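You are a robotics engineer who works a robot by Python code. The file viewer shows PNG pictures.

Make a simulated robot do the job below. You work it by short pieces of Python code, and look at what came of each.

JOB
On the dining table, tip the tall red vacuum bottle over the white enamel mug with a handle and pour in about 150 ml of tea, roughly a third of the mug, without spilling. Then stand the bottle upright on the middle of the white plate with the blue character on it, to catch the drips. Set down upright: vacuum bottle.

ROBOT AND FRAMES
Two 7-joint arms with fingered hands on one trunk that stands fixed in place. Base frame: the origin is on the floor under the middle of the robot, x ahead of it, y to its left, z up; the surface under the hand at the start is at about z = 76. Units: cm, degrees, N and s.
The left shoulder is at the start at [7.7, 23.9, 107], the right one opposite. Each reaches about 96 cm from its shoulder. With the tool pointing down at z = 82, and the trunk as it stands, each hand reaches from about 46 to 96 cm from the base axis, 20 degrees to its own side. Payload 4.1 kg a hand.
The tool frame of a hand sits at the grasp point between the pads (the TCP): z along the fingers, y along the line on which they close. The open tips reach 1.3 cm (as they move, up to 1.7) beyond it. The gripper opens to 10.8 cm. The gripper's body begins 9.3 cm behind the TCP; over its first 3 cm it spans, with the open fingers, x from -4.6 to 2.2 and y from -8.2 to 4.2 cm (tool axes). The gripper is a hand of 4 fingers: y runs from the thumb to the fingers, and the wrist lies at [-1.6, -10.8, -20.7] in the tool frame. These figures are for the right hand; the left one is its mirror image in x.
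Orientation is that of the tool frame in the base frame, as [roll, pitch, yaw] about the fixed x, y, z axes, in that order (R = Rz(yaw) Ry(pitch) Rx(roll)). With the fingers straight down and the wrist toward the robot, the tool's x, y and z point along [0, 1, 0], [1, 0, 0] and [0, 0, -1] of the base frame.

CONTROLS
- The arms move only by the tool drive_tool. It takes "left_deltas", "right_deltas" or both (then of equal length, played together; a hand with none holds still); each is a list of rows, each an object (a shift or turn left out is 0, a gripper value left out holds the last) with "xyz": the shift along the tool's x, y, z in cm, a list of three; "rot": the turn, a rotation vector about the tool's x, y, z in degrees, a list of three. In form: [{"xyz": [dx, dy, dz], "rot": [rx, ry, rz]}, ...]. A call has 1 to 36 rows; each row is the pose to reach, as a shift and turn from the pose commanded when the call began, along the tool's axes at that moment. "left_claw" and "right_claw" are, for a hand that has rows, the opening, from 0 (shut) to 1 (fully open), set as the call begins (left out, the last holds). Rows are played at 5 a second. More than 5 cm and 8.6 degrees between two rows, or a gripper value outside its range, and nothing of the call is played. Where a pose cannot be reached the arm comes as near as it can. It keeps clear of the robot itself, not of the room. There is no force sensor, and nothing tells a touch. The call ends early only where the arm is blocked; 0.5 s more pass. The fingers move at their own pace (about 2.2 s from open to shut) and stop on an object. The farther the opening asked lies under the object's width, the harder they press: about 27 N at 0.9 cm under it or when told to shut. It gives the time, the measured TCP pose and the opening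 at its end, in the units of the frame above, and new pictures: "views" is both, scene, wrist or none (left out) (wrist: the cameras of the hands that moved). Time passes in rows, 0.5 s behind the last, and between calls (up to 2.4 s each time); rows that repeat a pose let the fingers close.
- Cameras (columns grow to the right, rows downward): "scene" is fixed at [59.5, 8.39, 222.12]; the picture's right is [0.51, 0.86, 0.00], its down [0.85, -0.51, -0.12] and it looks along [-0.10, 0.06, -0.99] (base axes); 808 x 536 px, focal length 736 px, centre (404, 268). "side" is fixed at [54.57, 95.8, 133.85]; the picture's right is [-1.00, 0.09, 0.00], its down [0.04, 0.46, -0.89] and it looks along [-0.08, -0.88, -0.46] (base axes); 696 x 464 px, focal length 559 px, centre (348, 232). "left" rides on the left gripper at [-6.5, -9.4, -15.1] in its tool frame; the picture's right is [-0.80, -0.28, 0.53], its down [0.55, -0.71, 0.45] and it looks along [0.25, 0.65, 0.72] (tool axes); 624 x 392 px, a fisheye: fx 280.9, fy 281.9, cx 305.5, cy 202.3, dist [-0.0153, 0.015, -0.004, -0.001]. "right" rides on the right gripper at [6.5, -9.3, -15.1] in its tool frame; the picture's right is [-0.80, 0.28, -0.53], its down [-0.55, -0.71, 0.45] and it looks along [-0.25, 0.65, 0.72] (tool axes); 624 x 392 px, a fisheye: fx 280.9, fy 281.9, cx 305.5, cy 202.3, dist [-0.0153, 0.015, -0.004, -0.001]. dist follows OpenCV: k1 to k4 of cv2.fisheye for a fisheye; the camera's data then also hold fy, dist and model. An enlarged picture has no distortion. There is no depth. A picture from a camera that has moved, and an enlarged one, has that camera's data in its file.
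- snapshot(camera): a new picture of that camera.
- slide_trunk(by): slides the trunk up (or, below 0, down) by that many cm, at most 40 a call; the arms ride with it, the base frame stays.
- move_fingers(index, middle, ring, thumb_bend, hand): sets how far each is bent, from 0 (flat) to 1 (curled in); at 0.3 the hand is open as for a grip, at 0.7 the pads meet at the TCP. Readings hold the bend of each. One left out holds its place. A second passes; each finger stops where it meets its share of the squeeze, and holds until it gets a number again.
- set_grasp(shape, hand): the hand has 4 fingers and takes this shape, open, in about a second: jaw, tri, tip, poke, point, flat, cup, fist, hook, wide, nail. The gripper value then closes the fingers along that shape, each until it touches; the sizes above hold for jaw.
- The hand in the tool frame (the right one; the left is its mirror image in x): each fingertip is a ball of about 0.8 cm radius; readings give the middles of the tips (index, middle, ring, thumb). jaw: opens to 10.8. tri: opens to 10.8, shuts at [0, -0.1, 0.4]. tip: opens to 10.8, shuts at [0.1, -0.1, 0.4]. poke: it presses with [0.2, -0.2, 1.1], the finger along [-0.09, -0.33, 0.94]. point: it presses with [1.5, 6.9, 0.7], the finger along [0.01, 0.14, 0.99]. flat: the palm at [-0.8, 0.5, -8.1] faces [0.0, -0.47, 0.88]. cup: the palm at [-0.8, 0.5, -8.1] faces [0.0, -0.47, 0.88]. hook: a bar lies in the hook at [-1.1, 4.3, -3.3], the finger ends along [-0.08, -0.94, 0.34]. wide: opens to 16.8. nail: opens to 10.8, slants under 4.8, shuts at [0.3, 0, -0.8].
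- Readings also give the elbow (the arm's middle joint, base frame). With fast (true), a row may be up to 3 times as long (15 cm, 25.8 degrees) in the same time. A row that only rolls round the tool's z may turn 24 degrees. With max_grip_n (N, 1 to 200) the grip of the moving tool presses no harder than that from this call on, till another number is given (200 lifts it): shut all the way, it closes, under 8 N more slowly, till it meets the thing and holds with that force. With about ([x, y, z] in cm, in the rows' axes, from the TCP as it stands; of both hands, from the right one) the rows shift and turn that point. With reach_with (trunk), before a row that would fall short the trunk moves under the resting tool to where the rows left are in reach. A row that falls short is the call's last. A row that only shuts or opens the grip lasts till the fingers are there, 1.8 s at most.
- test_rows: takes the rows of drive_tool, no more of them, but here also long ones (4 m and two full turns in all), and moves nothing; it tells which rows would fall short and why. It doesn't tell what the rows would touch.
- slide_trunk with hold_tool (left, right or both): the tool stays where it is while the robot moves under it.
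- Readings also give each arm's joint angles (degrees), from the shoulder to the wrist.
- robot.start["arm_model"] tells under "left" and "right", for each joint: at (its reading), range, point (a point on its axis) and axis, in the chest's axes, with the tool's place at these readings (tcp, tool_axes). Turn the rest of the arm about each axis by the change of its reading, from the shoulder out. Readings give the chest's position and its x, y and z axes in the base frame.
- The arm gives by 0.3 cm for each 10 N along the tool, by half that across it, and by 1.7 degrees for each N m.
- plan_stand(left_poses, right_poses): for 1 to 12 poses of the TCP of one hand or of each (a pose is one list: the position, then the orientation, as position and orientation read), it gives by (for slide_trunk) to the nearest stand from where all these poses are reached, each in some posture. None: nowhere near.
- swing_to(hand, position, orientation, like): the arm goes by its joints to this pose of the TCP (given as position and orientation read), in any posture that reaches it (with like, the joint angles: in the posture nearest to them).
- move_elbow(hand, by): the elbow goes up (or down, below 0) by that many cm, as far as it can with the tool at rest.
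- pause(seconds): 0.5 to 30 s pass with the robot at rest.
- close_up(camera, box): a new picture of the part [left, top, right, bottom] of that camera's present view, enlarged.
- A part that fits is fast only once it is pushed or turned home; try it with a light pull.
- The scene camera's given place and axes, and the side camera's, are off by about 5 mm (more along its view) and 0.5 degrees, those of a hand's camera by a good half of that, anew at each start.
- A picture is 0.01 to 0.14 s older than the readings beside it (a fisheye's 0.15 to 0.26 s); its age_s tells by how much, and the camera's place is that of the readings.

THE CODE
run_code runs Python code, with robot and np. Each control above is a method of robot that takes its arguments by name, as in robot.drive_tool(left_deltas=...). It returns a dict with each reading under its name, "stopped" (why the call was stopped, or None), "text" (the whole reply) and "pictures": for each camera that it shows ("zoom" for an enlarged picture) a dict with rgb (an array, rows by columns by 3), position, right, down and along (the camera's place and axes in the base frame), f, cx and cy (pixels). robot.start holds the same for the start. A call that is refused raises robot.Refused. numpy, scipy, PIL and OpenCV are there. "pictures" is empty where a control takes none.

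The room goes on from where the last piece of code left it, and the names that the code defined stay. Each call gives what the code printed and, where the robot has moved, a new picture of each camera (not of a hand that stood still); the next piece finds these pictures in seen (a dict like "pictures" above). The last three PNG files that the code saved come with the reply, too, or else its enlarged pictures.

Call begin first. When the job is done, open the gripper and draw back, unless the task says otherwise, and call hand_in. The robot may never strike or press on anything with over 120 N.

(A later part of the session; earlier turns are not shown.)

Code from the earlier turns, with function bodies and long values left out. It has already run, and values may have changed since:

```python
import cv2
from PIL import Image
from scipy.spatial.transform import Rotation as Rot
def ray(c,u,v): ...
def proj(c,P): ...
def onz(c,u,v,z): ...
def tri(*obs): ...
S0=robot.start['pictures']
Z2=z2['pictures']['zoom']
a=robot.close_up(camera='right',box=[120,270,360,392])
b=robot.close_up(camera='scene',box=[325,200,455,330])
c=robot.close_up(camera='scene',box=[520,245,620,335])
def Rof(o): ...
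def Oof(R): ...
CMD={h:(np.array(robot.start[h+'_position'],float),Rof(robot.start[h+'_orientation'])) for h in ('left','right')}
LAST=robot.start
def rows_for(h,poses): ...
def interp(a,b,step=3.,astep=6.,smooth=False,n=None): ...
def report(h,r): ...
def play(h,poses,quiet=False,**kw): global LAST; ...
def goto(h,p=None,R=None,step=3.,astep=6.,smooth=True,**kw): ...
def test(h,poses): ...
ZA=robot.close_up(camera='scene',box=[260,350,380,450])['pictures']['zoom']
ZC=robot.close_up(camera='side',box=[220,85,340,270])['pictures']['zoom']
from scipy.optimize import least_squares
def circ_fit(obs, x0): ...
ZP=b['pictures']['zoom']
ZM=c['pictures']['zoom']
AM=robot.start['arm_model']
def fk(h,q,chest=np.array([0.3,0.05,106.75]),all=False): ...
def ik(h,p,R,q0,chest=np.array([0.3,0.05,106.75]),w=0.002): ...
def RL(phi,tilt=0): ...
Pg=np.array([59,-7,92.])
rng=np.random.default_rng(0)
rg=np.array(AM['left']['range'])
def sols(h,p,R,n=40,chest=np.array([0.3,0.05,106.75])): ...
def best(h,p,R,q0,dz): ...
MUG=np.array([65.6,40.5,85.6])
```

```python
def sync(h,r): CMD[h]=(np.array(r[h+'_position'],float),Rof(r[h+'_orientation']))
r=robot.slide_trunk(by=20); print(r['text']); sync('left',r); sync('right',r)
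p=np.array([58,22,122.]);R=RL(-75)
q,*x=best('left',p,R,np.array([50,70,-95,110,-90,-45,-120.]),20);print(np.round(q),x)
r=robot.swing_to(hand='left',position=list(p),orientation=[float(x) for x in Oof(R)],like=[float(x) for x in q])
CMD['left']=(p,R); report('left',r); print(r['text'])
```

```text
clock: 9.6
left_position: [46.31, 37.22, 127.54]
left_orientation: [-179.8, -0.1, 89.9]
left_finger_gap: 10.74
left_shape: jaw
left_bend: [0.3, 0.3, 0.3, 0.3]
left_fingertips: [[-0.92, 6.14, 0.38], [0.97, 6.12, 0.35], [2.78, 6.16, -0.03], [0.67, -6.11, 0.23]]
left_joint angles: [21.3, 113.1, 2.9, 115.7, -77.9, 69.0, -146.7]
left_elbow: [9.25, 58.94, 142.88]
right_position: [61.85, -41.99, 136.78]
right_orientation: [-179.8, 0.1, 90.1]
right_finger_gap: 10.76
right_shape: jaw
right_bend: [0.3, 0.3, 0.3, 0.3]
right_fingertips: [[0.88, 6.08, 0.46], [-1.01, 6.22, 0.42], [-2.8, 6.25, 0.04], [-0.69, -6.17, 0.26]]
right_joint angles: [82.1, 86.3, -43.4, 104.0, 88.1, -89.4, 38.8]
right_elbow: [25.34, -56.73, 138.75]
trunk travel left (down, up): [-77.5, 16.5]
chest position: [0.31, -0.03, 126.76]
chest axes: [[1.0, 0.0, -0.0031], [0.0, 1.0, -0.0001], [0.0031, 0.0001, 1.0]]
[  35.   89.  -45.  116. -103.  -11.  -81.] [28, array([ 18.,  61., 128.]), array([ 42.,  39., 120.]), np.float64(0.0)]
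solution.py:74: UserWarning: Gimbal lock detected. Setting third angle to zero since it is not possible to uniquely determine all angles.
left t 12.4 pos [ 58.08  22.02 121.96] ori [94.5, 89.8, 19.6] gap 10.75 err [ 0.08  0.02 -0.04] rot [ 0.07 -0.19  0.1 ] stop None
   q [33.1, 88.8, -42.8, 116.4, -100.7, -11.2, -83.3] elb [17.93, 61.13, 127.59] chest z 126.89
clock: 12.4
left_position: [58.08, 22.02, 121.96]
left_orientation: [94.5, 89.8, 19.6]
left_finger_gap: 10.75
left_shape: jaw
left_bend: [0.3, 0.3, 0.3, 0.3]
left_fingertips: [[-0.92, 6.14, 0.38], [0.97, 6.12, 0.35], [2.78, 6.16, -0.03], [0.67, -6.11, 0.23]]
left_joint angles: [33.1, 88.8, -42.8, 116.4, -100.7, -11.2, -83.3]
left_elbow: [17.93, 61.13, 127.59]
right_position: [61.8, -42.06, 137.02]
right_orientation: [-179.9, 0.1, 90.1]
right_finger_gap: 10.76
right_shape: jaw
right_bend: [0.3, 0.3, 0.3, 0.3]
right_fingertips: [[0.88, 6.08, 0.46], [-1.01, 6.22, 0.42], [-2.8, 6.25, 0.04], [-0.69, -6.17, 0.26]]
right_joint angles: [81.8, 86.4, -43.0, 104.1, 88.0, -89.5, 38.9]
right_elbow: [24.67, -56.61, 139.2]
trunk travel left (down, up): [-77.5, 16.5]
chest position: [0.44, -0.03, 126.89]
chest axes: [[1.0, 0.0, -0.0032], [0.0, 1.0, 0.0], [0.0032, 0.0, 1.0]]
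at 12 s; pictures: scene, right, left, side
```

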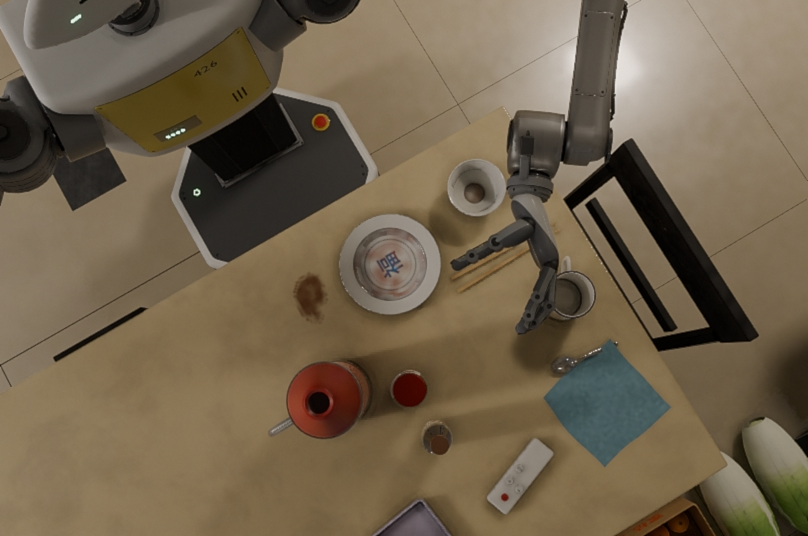

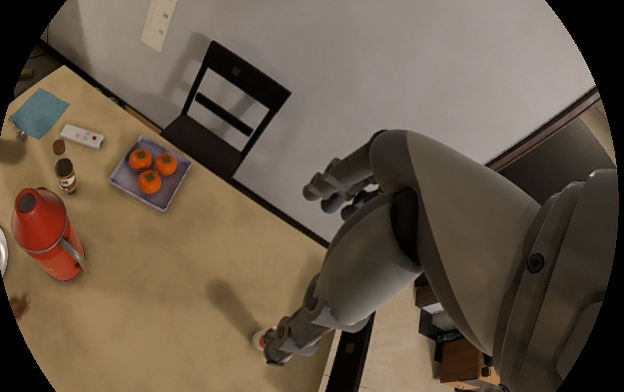

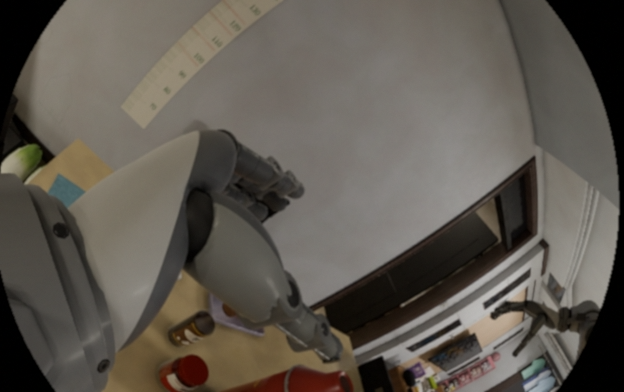

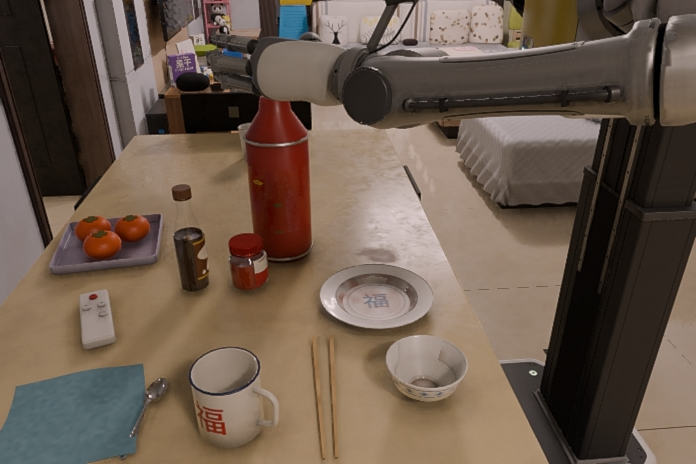

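```python
import warnings; warnings.filterwarnings('ignore')
def meas(h,r=None):
    r=r or LAST
    return np.array(r[h+'_position'],float),Rof(r[h+'_orientation'])
def toolview(cam,p,R,x=0,sc=24,yr=(-13,13),zr=(-15,8)):
    ys=np.arange(yr[0],yr[1],1/sc);zs=np.arange(zr[1],zr[0],-1/sc)
    Y,Zz=np.meshgrid(ys,zs)
    P=p+np.stack([np.full(Y.size,x),Y.ravel(),Zz.ravel()],1)@R.T
    uv=proj(cam,P).astype(np.float32)
    im=cv2.remap(cam['rgb'],uv[:,0].reshape(Y.shape),uv[:,1].reshape(Y.shape),cv2.INTER_LINEAR)
    im=np.clip(im*1.5,0,255).astype(np.uint8)
    f=lambda y,z:(int((y-yr[0])*sc),int((zr[1]-z)*sc))
    for y in range(-12,13,2):
        for z in range(-14,8,2): cv2.circle(im,f(y,z),1,(0,255,255),-1)
    cv2.drawMarker(im,f(0,0),(0,255,0),cv2.MARKER_CROSS,12)
    return im,f
r=robot.set_grasp(shape='wide',hand='left');print(r['left_fingertips'],r['left_finger_gap'],r['left_bend'])
ims=[]
for cl in (1.0,0.85,0.72,0.6):
    r=play('left',[CMD['left']]*5,left_claw=cl,quiet=True)
    print(cl,r['left_fingertips'],r['left_finger_gap'],r['left_bend'])
    cam=robot.close_up(camera='scene',box=[410,185,610,375])['pictures']['zoom']
    im,f=toolview(cam,*meas('left'),x=-0.5)
    for t in r['left_fingertips']: cv2.circle(im,f(t[1],t[2]),19,(255,255,0),1)
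    cv2.circle(im,f(0,-1),int(6*24),(255,0,0),1)
    ims.append(im)
Image.fromarray(np.vstack([np.hstack(ims[:2]),np.hstack(ims[2:])])).save('hand.png')
```

```text
[[-0.93, 8.94, -1.86], [0.98, 9.1, -1.84], [2.79, 9.14, -2.08], [0.99, -9.02, -1.64]] 16.48 [0.13, 0.14, 0.12, 0.0]
1.0 [[-0.86, 9.07, -1.95], [1.04, 9.15, -1.9], [2.8, 9.16, -2.28], [0.99, -9.02, -1.64]] 16.75 [0.12, 0.14, 0.1, 0.0]
0.85 [[-0.9, 7.91, -0.69], [1.04, 7.86, -0.77], [2.8, 8.05, -1.12], [0.97, -7.94, -0.65]] 14.32 [0.21, 0.21, 0.19, 0.04]
0.72 [[-0.8, 6.7, 0.04], [1.08, 6.84, 0.1], [2.68, 6.81, -0.36], [0.81, -6.72, -0.06]] 11.97 [0.28, 0.27, 0.26, 0.37]
0.6 [[-0.88, 5.66, 0.47], [1.01, 5.83, 0.38], [2.66, 5.87, 0.14], [0.63, -5.73, 0.33]] 10.12 [0.33, 0.33, 0.32, 0.32]
at 20 s; pictures: scene, left, side, hand.png
```

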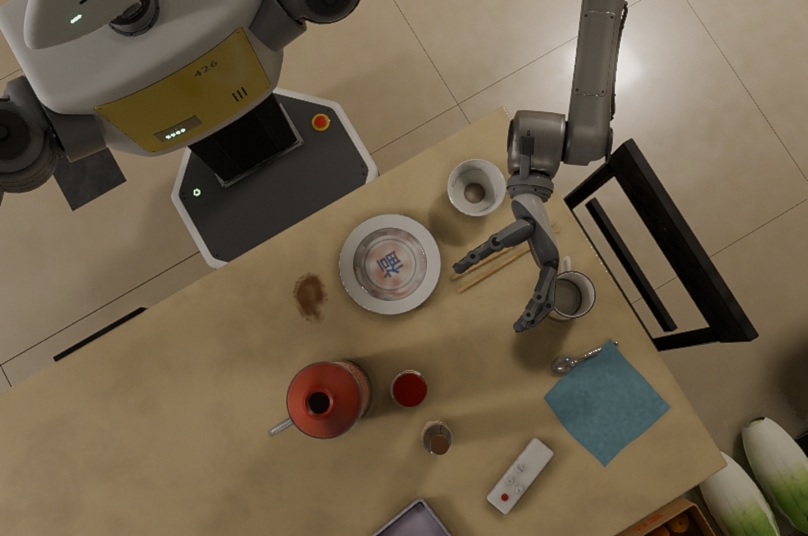

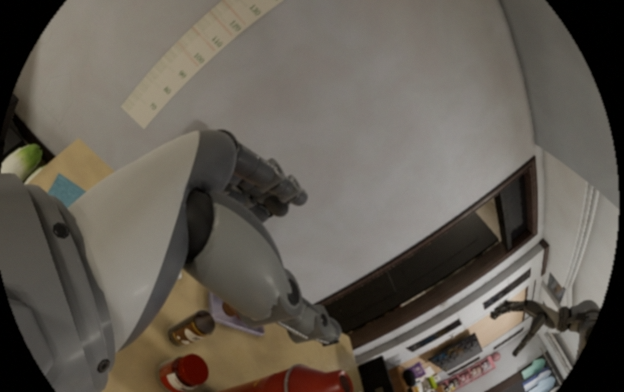

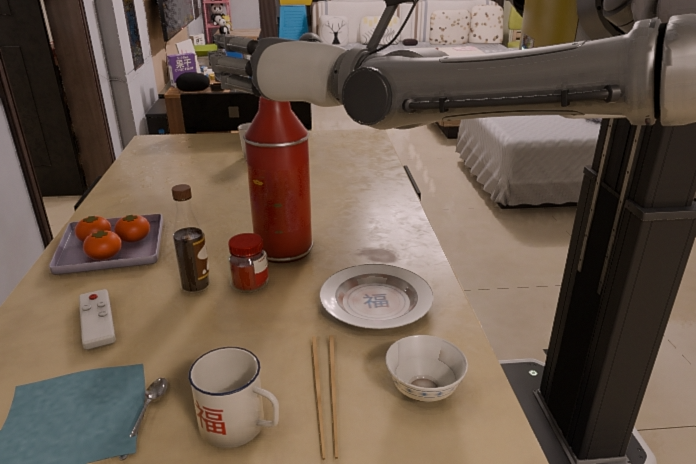

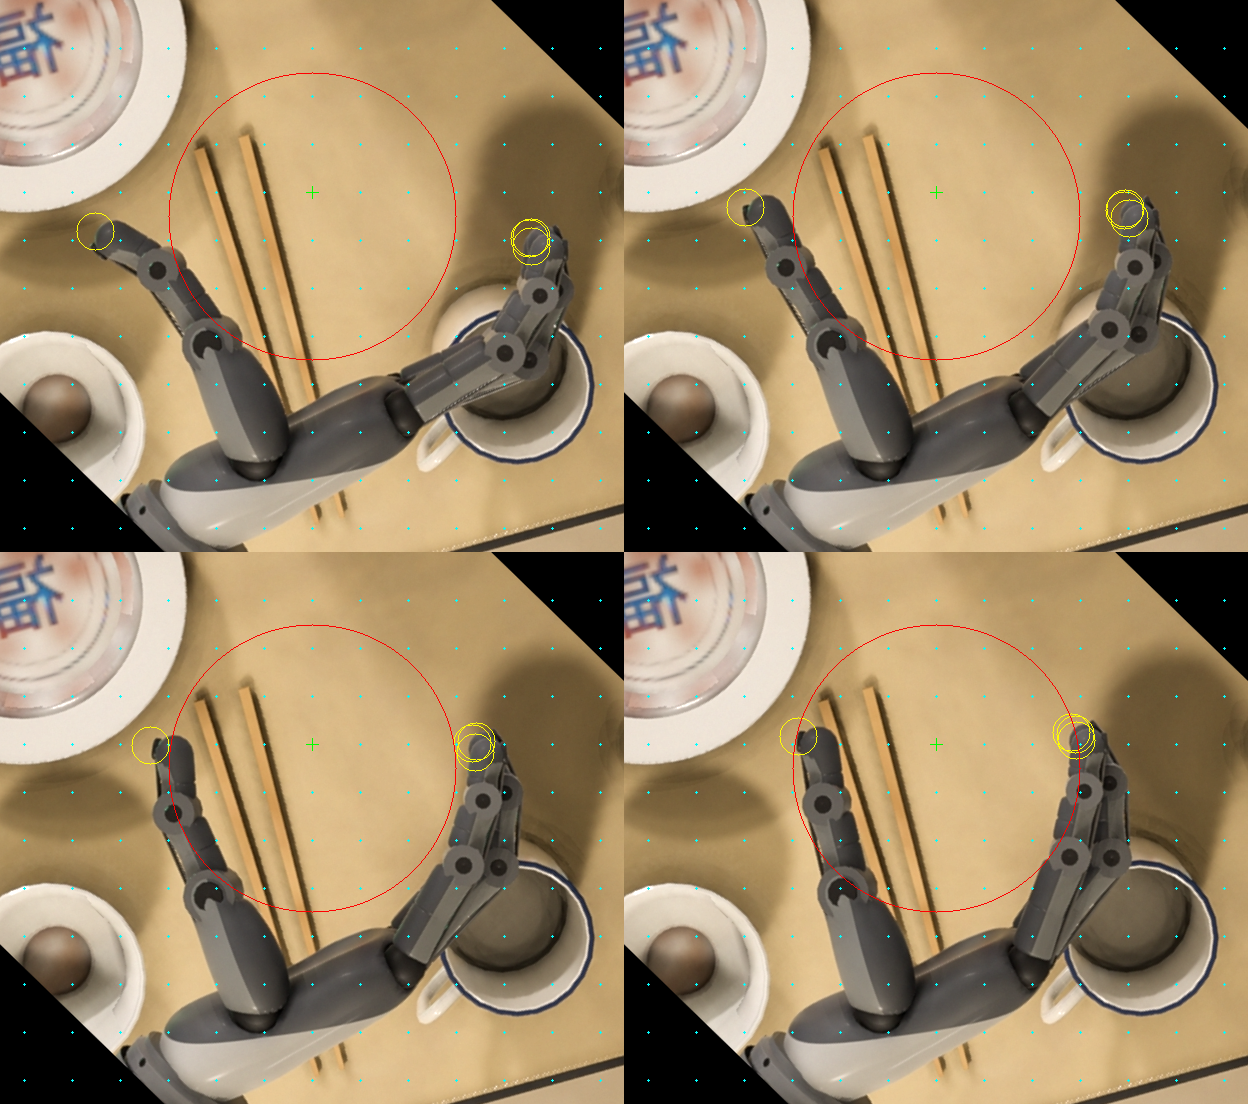

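```python
r=play('left',[CMD['left']]*5,left_claw=1.0,quiet=True)
BOT=np.array([59.25,-6.5,76.])
# camera in right tool frame
cr=np.array([6.5,-9.3,-15.1])
R0=CMD['right'][1]
# turn the hand so the camera looks more steeply down
Rr=Rot.from_euler('y',25,degrees=True).as_matrix()@Rot.from_euler('z',15,degrees=True).as_matrix()@R0
for Rr in (R0,):
    camp=np.array([57.0,-10.0,134.])
    p=camp-Rr@cr
    print(p,test('right',[(np.array([p[0],p[1],125.]),Rr),(p,Rr)]))
print('left occupies',CMD['left'][0])
goto('right',[p[0],p[1],125.],quiet=True); r=goto('right',p)
cam=robot.snapshot(camera='right')['pictures']['right']
u,v=proj(cam,BOT+[0,0,32.5])[0];print(u,v,cam['position'])
ZI=robot.close_up(camera='right',box=[int(u-35),int(v-35),int(u+35),int(min(v+35,392))])['pictures']['zoom']
Image.fromarray(np.clip(255*(ZI['rgb']/255.)**0.55,0,255).astype(np.uint8)).save('in.png')
```

```text
[ 66.26 -16.51 118.88] every row is in reach
right fingertips at the last pose, as now bent (base frame): [[72.4, -15.6, 118.8], [72.5, -17.5, 118.8], [72.5, -19.3, 119.2], [60.2, -17.2, 119.0]]
left occupies [ 58.  22. 122.]
right t 28.1 pos [ 66.25 -16.49 119.13] ori [-179.9, 0.1, 90.1] gap 10.76 err [-0.01  0.02  0.25] rot [ 0.  -0.1  0. ] stop None
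   q [78.0, 58.9, -57.5, 118.3, 62.3, -89.1, 73.5] elb [38.97, -47.38, 130.84] chest z 126.5
120.1312837000238 295.39827969559076 [ 56.86  -9.87 134.3 ]
at 28 s; pictures: scene, right, left, side, in.png
```

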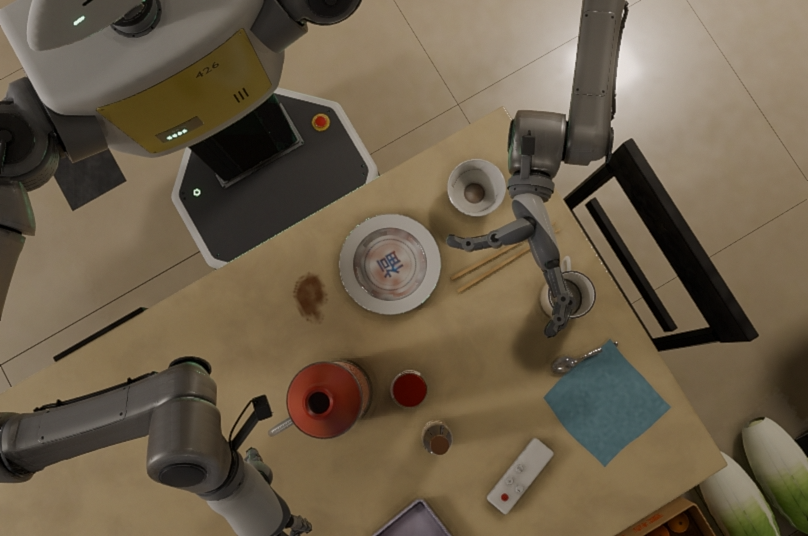

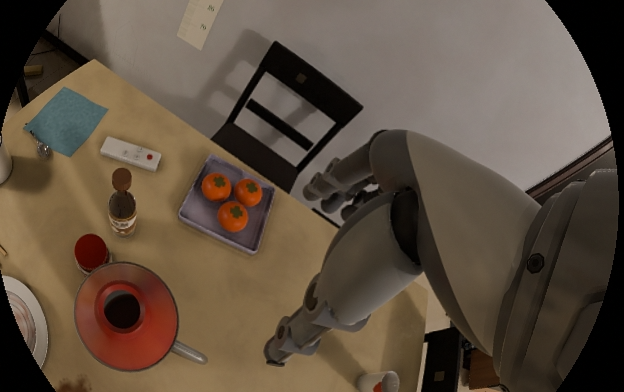

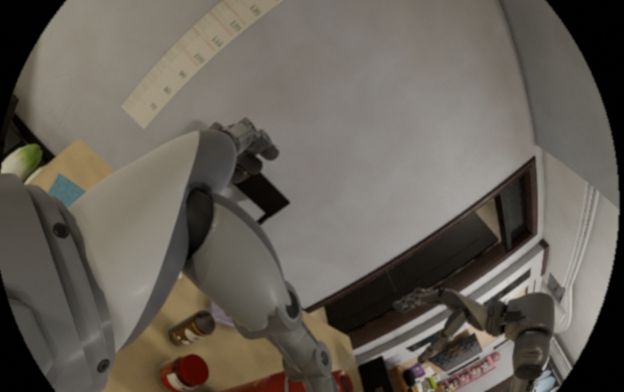

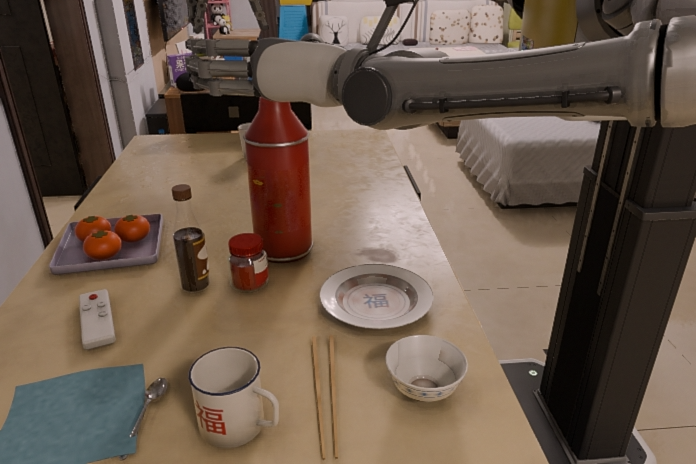

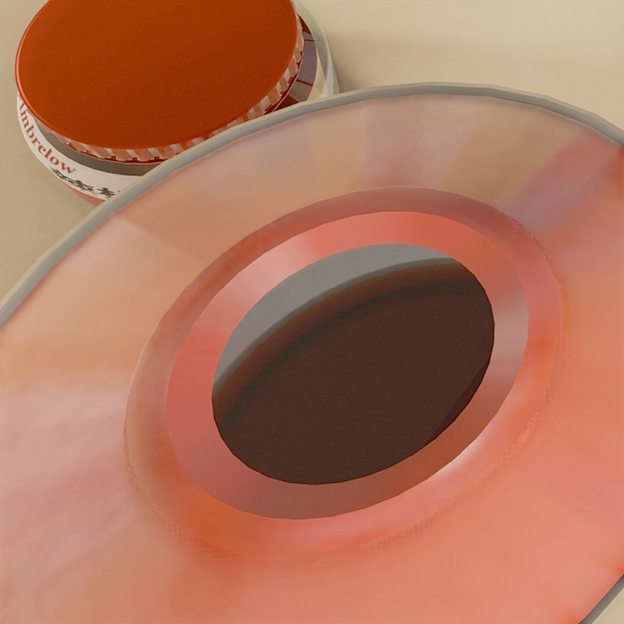

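```python
ZR0=a['pictures']['zoom']
# bottle axis as the right camera sees it
print('mouth (right cam)',circ_fit([(ZI,166,400),(ZI,528,325),(ZI,395,211),(ZI,300,519),(ZI,250,262),(ZI,455,462),(ZR0,278,385),(ZR0,425,330),(ZR0,362,285),(ZR0,333,468)],[59,-7,108,2.2]))
print('inner',circ_fit([(ZI,212,397),(ZI,494,328),(ZI,392,243),(ZI,312,484),(ZR0,293,385),(ZR0,407,355),(ZR0,360,302),(ZR0,335,444)],[59,-7,108,1.7]))
pts=[(ZI,213,395),(ZI,260,340),(ZI,320,296),(ZI,400,265),(ZI,455,260),(ZR0,314,326),(ZR0,309,360),(ZR0,295,392)]
for cx,cy in [(59.25,-6.5),(59.1,-6.9)]:
  for z in (79,81,83,85,87,89):
    print(z,np.array([np.hypot(*(onz(c_,u,v,z)[:2]-[cx,cy])) for c_,u,v in pts]))
```

```text
mouth (right cam) (array([ 58.4 ,  -7.26, 108.92,   2.13]), np.float64(0.14801952351579883))
inner (array([ 58.39,  -7.22, 108.54,   1.67]), np.float64(0.1133016027212137))
79 [5.29 5.05 4.87 4.72 4.66 7.03 7.52 7.81]
81 [5.01 4.75 4.55 4.4  4.36 6.49 6.97 7.28]
83 [4.73 4.44 4.23 4.09 4.07 5.95 6.42 6.74]
85 [4.46 4.14 3.91 3.77 3.77 5.42 5.87 6.21]
87 [4.19 3.84 3.59 3.46 3.48 4.88 5.32 5.68]
89 [3.92 3.55 3.27 3.14 3.2  4.34 4.77 5.15]
79 [5.63 5.46 5.3  5.11 4.97 6.69 7.12 7.39]
81 [5.34 5.15 4.98 4.79 4.67 6.16 6.56 6.85]
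83 [5.06 4.84 4.65 4.47 4.37 5.62 6.01 6.31]
85 [4.78 4.54 4.33 4.15 4.07 5.08 5.46 5.78]
87 [4.5  4.23 4.01 3.84 3.77 4.54 4.91 5.25]
89 [4.23 3.93 3.7  3.52 3.47 4.   4.37 4.73]
at 28 s; pictures: none, as the robot has not moved
```

```python
def f(x): return [np.hypot(*(onz(c_,u,v,x[0])[:2]-[58.4,-7.25]))-x[1] for c_,u,v in pts]
s=least_squares(f,[84,5]);print(s.x,s.fun)
zl,ri=s.x
def cap(theta,ri,z0=1.2):
    # volume kept below the lip at tilt theta
    zs=np.arange(z0,32.5,0.05)
    rr=np.interp(zs,[0,25,30.3,32.5],[ri,ri,1.9,1.67])
    th=np.radians(theta)
    # height of point (s toward pour side, z along axis)= z cos - s sin
    hl=32.5*np.cos(th)-1.67*np.sin(th)
    s0=np.clip((zs*np.cos(th)-hl)/np.sin(th)/rr,-1,1)
    return np.sum(rr**2*(np.arccos(s0)-s0*np.sqrt(1-s0**2)))*0.05
print('V',np.pi*ri**2*(zl-77.2))
print([(t,round(cap(t,ri))) for t in (70,75,80,84,86,88,90,92,94,96,98,100,105)])
print('sh',circ_fit([(ZI,0,305),(ZI,150,172),(ZI,300,103),(ZI,440,82),(ZI,620,127),(ZR0,97,420),(ZR0,160,275),(ZR0,300,189),(ZR0,220,589),(ZR0,400,470),(ZR0,125,540)],[59,-7,101,6.2]))
goto('right',[62,-30,128],quiet=True);goto('right',[55,-48,128])
PHI=-75;Rg=RL(PHI)
BOT=np.array([58.6,-7.0,76.])
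ZG=92.5
Pg=np.array([BOT[0],BOT[1],ZG])-Rg@np.array([0,1.3,-1.5])
Ppre=Pg-Rg[:,2]*13
print(Pg,Ppre)
print(test('left',[(Ppre+[0,0,22],Rg),(Ppre,Rg),(Pg,Rg),(Pg+[0,0,15],Rg)]))
```

```text
[87.02  4.6 ] [ 0.05  0.02  0.01 -0.01 -0.05 -0.1  -0.01  0.11]
V 653.0803796060668
[(70, 1591), (75, 1467), (80, 1220), (84, 928), (86, 774), (88, 621), (90, 473), (92, 335), (94, 213), (96, 121), (98, 71), (100, 43), (105, 10)]
sh (array([ 58.41,  -7.21, 101.75,   6.  ]), np.float64(0.1169550196403426))
right t 33.8 pos [ 55.04 -48.05 128.24] ori [-179.9, 0.1, 90.1] gap 10.76 err [ 0.04 -0.05  0.24] rot [ 0.  -0.1  0. ] stop None
   q [63.3, 106.6, -42.2, 117.9, 94.0, -68.8, 36.0] elb [12.13, -60.02, 140.02] chest z 126.62
[57.73 -8.79 92.5 ] [54.37  3.77 92.5 ]
every row is in reach
left fingertips at the last pose, as now bent (base frame): [[66.0, -4.6, 108.4], [66.1, -4.6, 106.5], [66.0, -4.2, 104.8], [48.6, -9.6, 106.5]]
at 34 s; pictures: scene, right, side
```

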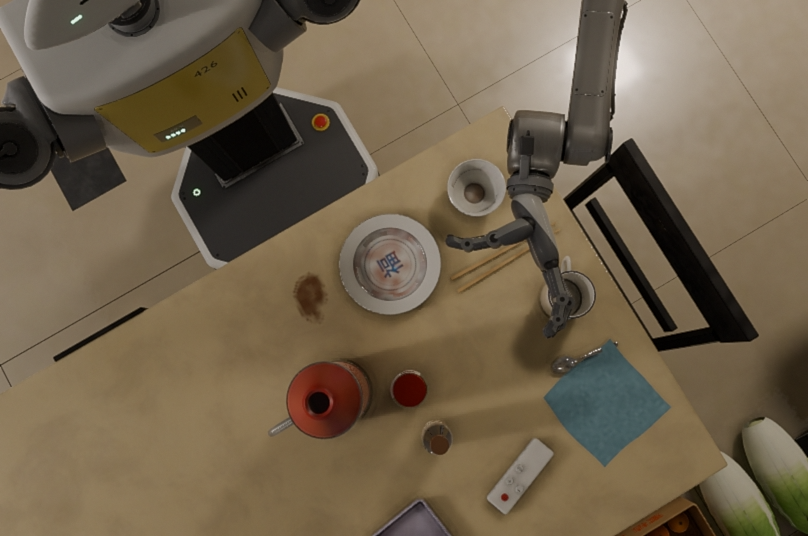

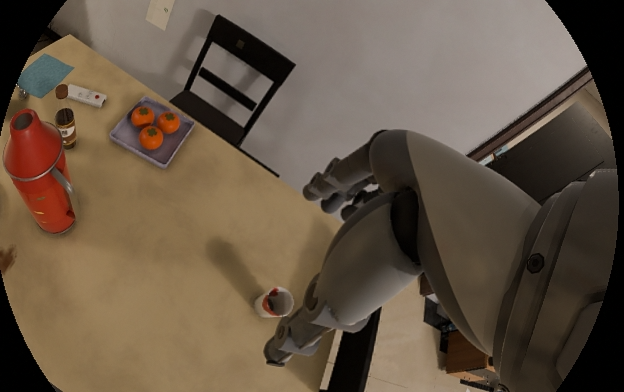

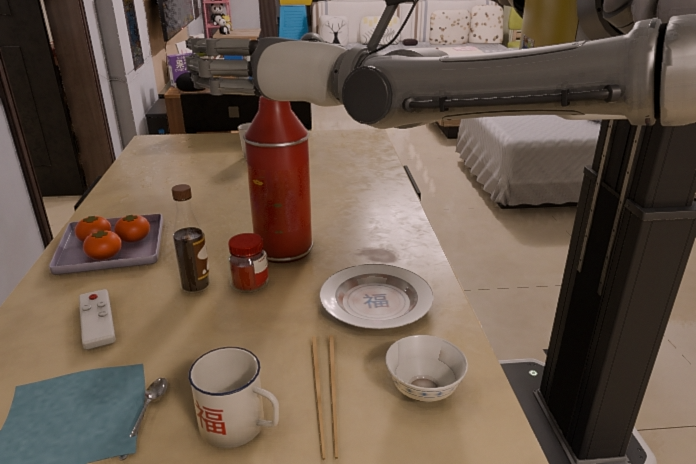

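```python
goto('left',Ppre+[0,2,20],Rg)
r=goto('left',Ppre+[0,0,4],Rg)
cam=robot.close_up(camera='scene',box=[260,250,460,450])['pictures']['zoom']
im,f=toolview(cam,*meas('left'),x=-0.5,zr=(-15,22),sc=20)
for t in r['left_fingertips']: cv2.circle(im,f(t[1],t[2]),16,(255,255,0),1)
Image.fromarray(im).save('hand.png')
```

```text
left t 36.8 pos [ 54.5    5.84 112.54] ori [94.5, 89.8, 19.6] gap 16.71 err [0.13 0.07 0.04] rot [ 0.07 -0.19  0.1 ] stop None
   q [40.8, 63.5, -72.6, 125.0, -53.4, -37.0, -155.2] elb [27.68, 54.81, 115.09] chest z 126.99
left t 39.0 pos [54.38  3.77 96.48] ori [93.1, 89.7, 18.2] gap 16.71 err [ 0.01 -0.   -0.02] rot [ 0.09 -0.29  0.1 ] stop None
   q [30.8, 50.7, -73.6, 103.3, -82.9, -34.8, -135.2] elb [26.07, 50.08, 105.36] chest z 126.87
at 39 s; pictures: scene, left, side, hand.png
```

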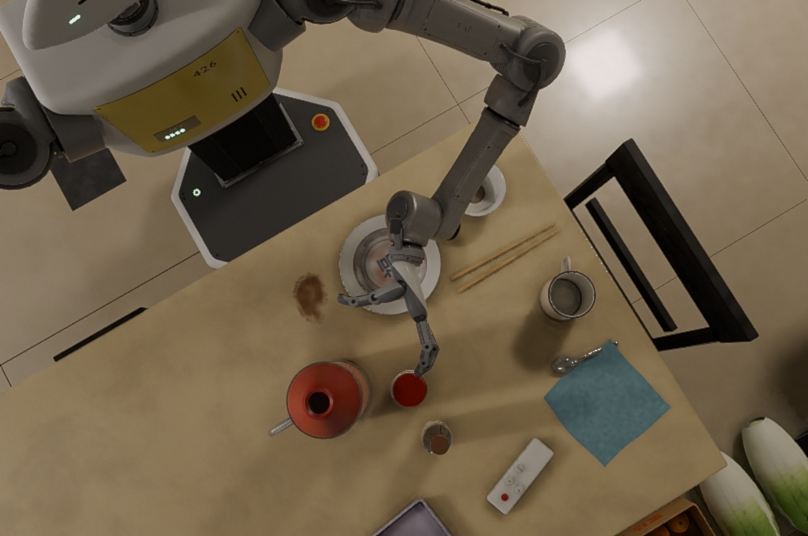

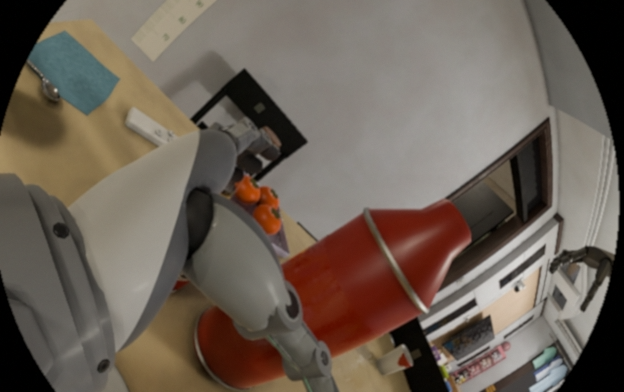

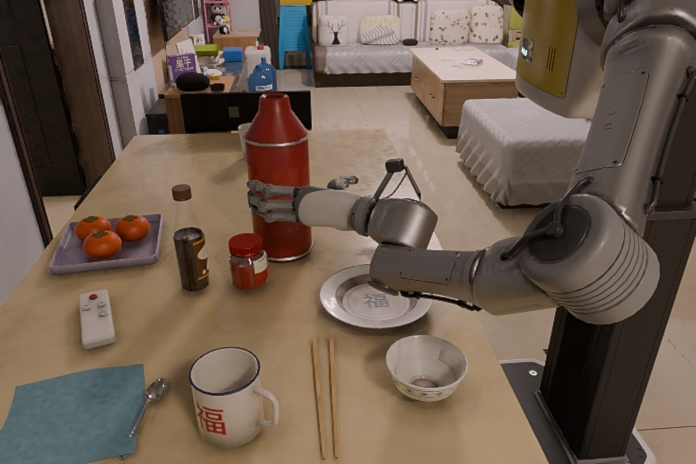

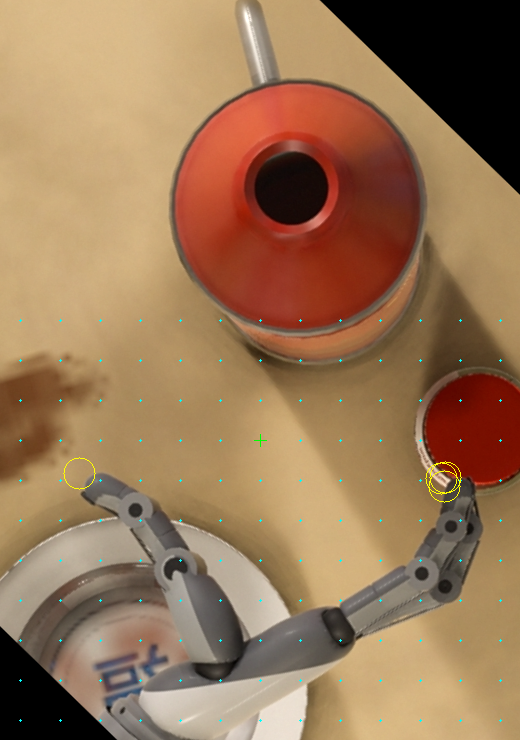

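```python
def axes(h,q):
    m=AM[h];R=np.eye(3);out=[]
    for i in range(7):
        a=np.array(m['axis'][i]);a=a/np.linalg.norm(a);out.append(R@a)
        R=R@Rot.from_rotvec(a*np.radians(q[i]-m['at'][i])).as_matrix()
    return np.array(out)
q=np.array(LAST['left_joint angles']);ch=np.array(LAST['chest position'])
P,RR,pts=fk('left',q,ch,True);ax=axes('left',q);print(P,pts,ax,sep='\n')
c1=robot.close_up(camera='side',box=[330,150,560,340])['pictures']['zoom']
c2=robot.close_up(camera='scene',box=[370,130,530,280])['pictures']['zoom']
for nm,c_ in (('a',c1),('b',c2)):
    im=c_['rgb'].copy()
    for s_ in range(-12,13,2):
        u,v=proj(c_,pts[5]+ax[5]*s_)[0];cv2.circle(im,(int(u),int(v)),3,(0,255,0) if s_ else (255,0,0),-1);cv2.putText(im,str(s_),(int(u)+5,int(v)),0,0.4,(255,255,0))
    Image.fromarray(im).save(nm+'.png')
```

```text
[54.04  3.6  96.96]
[[  6.93  16.31 126.95]
 [  8.04  23.58 127.25]
 [ 12.96  32.08 121.3 ]
 [ 26.08  49.79 105.73]
 [ 32.03  42.88  99.54]
 [ 38.21  20.76  95.18]
 [ 42.55  17.38  95.22]]
[[ 0.   -0.95 -0.3 ]
 [ 0.86 -0.15  0.49]
 [-0.43 -0.74  0.52]
 [-0.74 -0.04 -0.67]
 [-0.4   0.82  0.4 ]
 [ 0.44  0.56 -0.7 ]
 [-0.79  0.61 -0.01]]
at 39 s; pictures: a.png, b.png
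```

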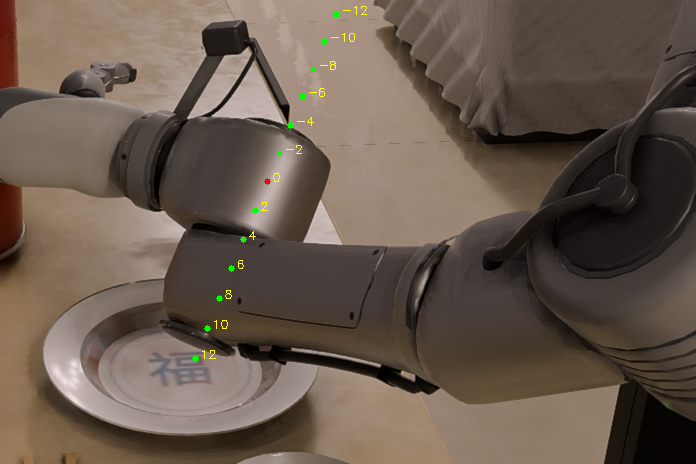

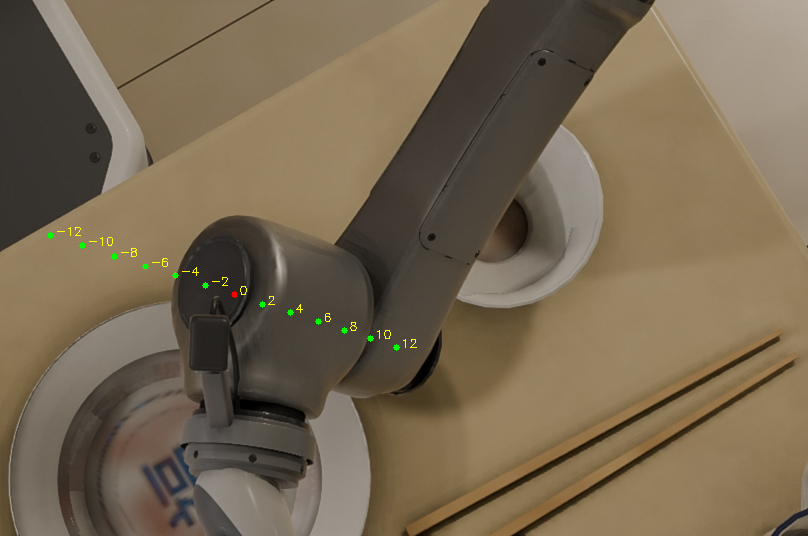

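```python
CH=np.array([0.45,0,126.85])
def ik_e(p,R,q0,ez,chest=CH):
    def f(q):
        P,RR,pts=fk('left',q,chest,True)
        return np.r_[P-p,30*Rot.from_matrix(RR@R.T).as_rotvec(),0.3*(pts[3][2]-ez),0.0005*(q-q0)]
    s=least_squares(f,np.clip(q0,rg[:,0]+.1,rg[:,1]-.1),bounds=(rg[:,0],rg[:,1]));return s.x,np.linalg.norm(s.fun[:7])
def cap_low(q,chest=CH):
    P,RR,pts=fk('left',q,chest,True);a=axes('left',q)[5]
    c=pts[5]+11*a;dn=np.array([0,0,-1.]);dn=dn-a*(dn@a);dn/=np.linalg.norm(dn)
    c2=pts[5]+(-5 if a[2]>0 else 3.5)*a+5.5*dn
    return np.round(c+3.3*dn,1),np.round(c2,1)
print(cap_low(q))
for name,p,R in [('grasp',Pg+[0,0,1.5],Rg),('pl-75',np.array([41,12.5,94.7]),RL(-75)),('pl-90',np.array([41,13,94.7]),RL(-90)),('pl-110',np.array([41,13.5,94.7]),RL(-110))]:
    print(name);qq=q.copy()
    for ez in (105,110,115,120,125,130):
        qq,e=ik_e(p,R,qq,ez);print('  ',ez,np.round(qq),round(e,2),*cap_low(qq))
print('bowl',circ_fit([(S0['scene'],447,187),(S0['scene'],506,187),(S0['scene'],477,159),(S0['scene'],477,216),(S0['side'],386,358),(S0['side'],467,364),(S0['side'],426,335),(S0['side'],427,389)],[37,36,82,5.5]))
```

```text
(array([41.7, 25.2, 85.1]), array([37.5, 19.8, 88.8]))
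grasp
   105 [  46.   33.  -91.   90.  -69.  -47. -139.] 0.0 [44.8 12.1 81.9] [40.8  6.9 86.1]
   110 [  57.   32. -106.   90.  -62.  -58. -132.] 0.0 [45.5 13.  82.5] [41.2  7.5 86. ]
   115 [  68.   29. -122.   91.  -55.  -69. -125.] 0.0 [46.3 14.1 83.4] [41.8  8.2 85.9]
   120 [  79.   21. -138.   92.  -44.  -81. -114.] 0.0 [47.3 15.2 84.9] [42.5  9.1 85.9]
   125 [  85.   16. -147.   93.  -38.  -86. -107.] 0.76 [47.8 15.9 86.3] [43.   9.8 86.4]
   130 [  86.   16. -147.   94.  -37.  -86. -107.] 2.16 [47.9 16.  86.9] [43.1  9.8 87. ]
pl-75
   105 [  -3.   59.  -47.  115. -117.  -24. -114.] 0.0 [30.5 36.5 85.6] [25.8 30.4 86.6]
   110 [  17.   66.  -77.  114.  -99.  -44. -126.] 0.0 [29.5 35.2 84. ] [25.  29.4 86.6]
   115 [  45.   64. -114.  114.  -88.  -66. -128.] 0.0 [29.3 35.  83.8] [24.8 29.2 86.6]
   120 [  67.   49. -147.  114.  -76.  -92. -123.] 0.36 [29.8 35.6 84.4] [25.2 29.7 86.7]
   125 [  67.   50. -147.  114.  -76.  -91. -123.] 1.77 [30.1 35.8 84.9] [25.5 30.  87.2]
   130 [  68.   51. -147.  115.  -76.  -90. -123.] 3.17 [30.5 36.1 85.5] [25.8 30.2 87.7]
pl-90
   105 [   1.   62.  -39.  116. -164.  -19.  -60.] 0.72 [39.  40.3 95.4] [28.8 32.5 85.6]
   110 [  10.   66.  -53.  112. -143.  -25.  -79.] 0.0 [39.3 40.6 91.9] [27.1 31.3 86.7]
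   115 [  32.   70.  -85.  109. -117.  -42. -100.] 0.0 [38.3 39.8 87.8] [32.1 35.2 87. ]
   120 [  58.   63. -124.  108. -100.  -64. -110.] 0.0 [37.6 39.3 86.3] [31.3 34.6 86.7]
   125 [  72.   52. -147.  107.  -89.  -81. -111.] 0.76 [37.6 39.3 86.4] [31.3 34.6 87. ]
   130 [  73.   53. -147.  108.  -90.  -80. -111.] 2.17 [37.8 39.4 87. ] [31.6 34.8 87.5]
pl-110
   105 [  27.   67.  -65.  105. -164.  -38.  -53.] 2.64 [47.8 39.7 96.1] [36.9 36.  84.8]
   110 [  28.   68.  -66.  105. -164.  -38.  -53.] 1.23 [48.  39.7 96.7] [37.1 36.2 85.2]
   115 [  31.   69.  -70.  105. -161.  -39.  -55.] 0.0 [48.3 39.8 96.6] [37.  36.4 85.7]
   120 [  53.   67. -102.  101. -136.  -50.  -76.] 0.0 [48.9 40.  92.6] [34.6 35.6 86.5]
   125 [  77.   52. -145.   97. -109.  -75.  -92.] 0.0 [48.3 39.8 89.3] [41.  37.6 87.4]
   130 [  78.   51. -147.   97. -107.  -76.  -93.] 1.37 [48.4 39.9 89.8] [41.1 37.7 88. ]
bowl (array([38.87, 36.86, 82.34,  5.62]), np.float64(0.3338189556673292))
at 39 s; pictures: none, as the robot has not moved
```

```python
ZG=94.
Pg=np.array([58.65,-7.15,ZG])-Rg@np.array([0,1.3,-1.5])
goto('left',Pg-Rg[:,2]*11,Rg,step=2,quiet=True)
r=goto('left',Pg-Rg[:,2]*2.5,Rg,step=1.5)
def handview(box=[260,300,420,460],name='hand.png'):
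    cam=robot.close_up(camera='scene',box=box)['pictures']['zoom']
    im,f=toolview(cam,*meas('left'),x=-0.5,zr=(-15,12),sc=28)
    for t in LAST['left_fingertips']: cv2.circle(im,f(t[1],t[2]),22,(255,255,0),1)
    Image.fromarray(im).save(name);return cam
def draw_bottle(c_,base,axis,im=None,col=(0,255,0)):
    im=c_['rgb'].copy() if im is None else im
    e1=np.cross(axis,[0.3,0.5,0.81]);e1/=np.linalg.norm(e1);e2=np.cross(axis,e1)
    t=np.linspace(0,2*np.pi,90)
    for h_,r_ in ((1.2,6.2),(25.3,6.15),(32.6,2.12)):
        P=base+axis*h_+r_*(np.outer(np.cos(t),e1)+np.outer(np.sin(t),e2))
        for u,v in proj(c_,P):
            if abs(u)<5000 and abs(v)<5000: cv2.circle(im,(int(round(u)),int(round(v))),1,col,-1)
    return im
handview()
cl=robot.close_up(camera='left',box=[250,60,560,370])['pictures']['zoom']
Image.fromarray(draw_bottle(cl,np.array([58.65,-7.15,76]),np.array([0,0,1.]))).save('a.png')
print(cap_low(np.array(LAST['left_joint angles'])))
```

```text
left t 42.2 pos [57.17 -6.56 94.11] ori [93.1, 89.7, 18.2] gap 16.71 err [ 0.03 -0.04  0.11] rot [ 0.09 -0.29  0.1 ] stop None
   q [33.2, 34.2, -73.7, 91.9, -77.7, -34.4, -144.4] elb [29.83, 40.71, 100.09] chest z 126.83
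(array([43.6, 13.6, 81.8]), array([39.7,  8.8, 86.6]))
at 42 s; pictures: scene, left, side, hand.png, a.png
```

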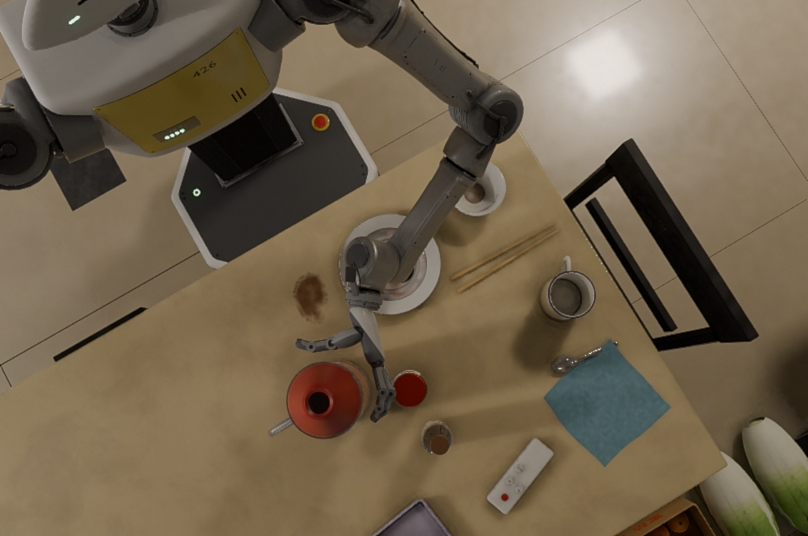

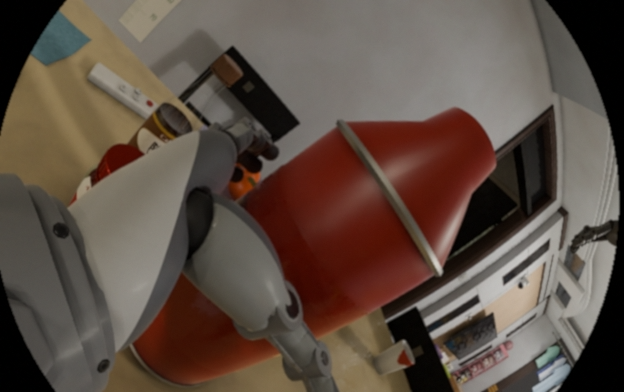

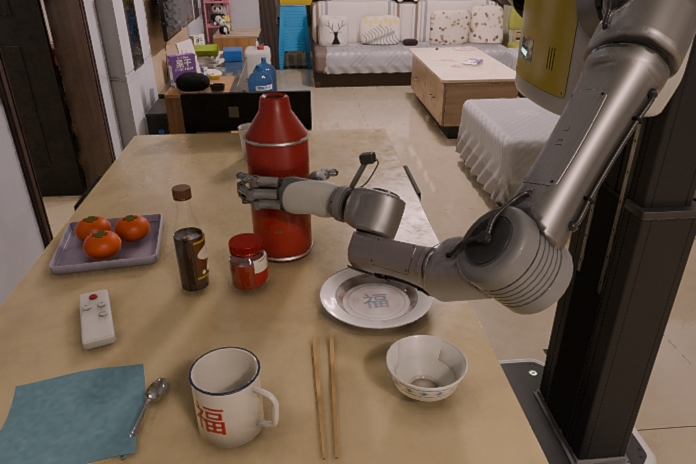

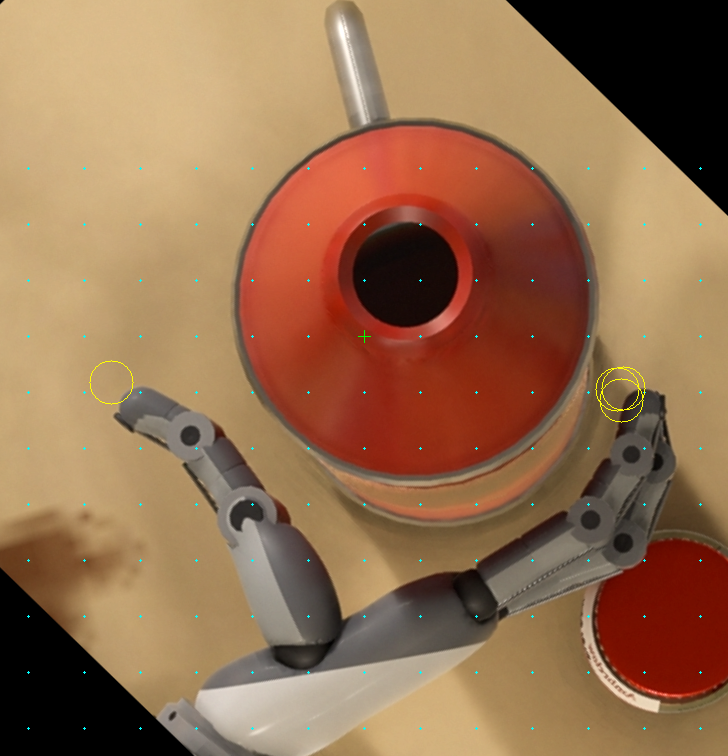

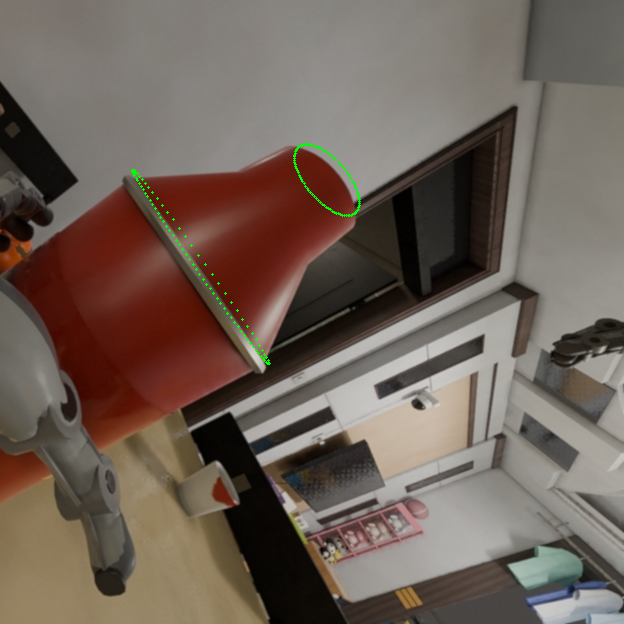

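```python
Pg=np.array([58.65,-7.15,ZG])-Rg@np.array([0,1.35,-1.95])
r=goto('left',Pg,Rg,step=0.8)
cl0=robot.close_up(camera='left',box=[250,30,560,340])['pictures']['zoom']
c0=handview(name='h0.png')
r=play('left',[CMD['left']]*20,left_claw=0.0,max_grip_n=6)
print(r['left_fingertips'],r['left_bend'])
c1=handview(name='h1.png')
cl1=robot.close_up(camera='left',box=[250,30,560,340])['pictures']['zoom']
Image.fromarray(np.hstack([np.array(Image.open('h0.png')),np.array(Image.open('h1.png'))])).save('hand.png')
Image.fromarray(np.hstack([cl0['rgb'],cl1['rgb']])).save('a.png')
```

```text
left t 43.7 pos [57.96 -9.41 93.96] ori [94.5, 89.8, 19.6] gap 16.72 err [ 0.11 -0.03 -0.04] rot [ 0.07 -0.19  0.1 ] stop None
   q [34.8, 30.4, -74.6, 89.3, -75.3, -35.2, -146.7] elb [30.29, 38.35, 99.53] chest z 126.78
left t 49.8 pos [57.89 -9.28 93.98] ori [94.5, 89.8, 19.6] gap 12.9 err [ 0.04  0.1  -0.02] rot [ 0.07 -0.19  0.1 ] stop None
   q [34.8, 30.4, -74.6, 89.2, -75.4, -35.1, -146.6] elb [30.29, 38.35, 99.53] chest z 126.75
[[-0.82, 7.81, -0.87], [0.92, 7.06, 0.08], [2.71, 8.09, -1.33], [0.7, -6.29, -0.1]] [0.22, 0.26, 0.19, 0.08]
at 50 s; pictures: scene, left, side, h1.png, hand.png, a.png
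```

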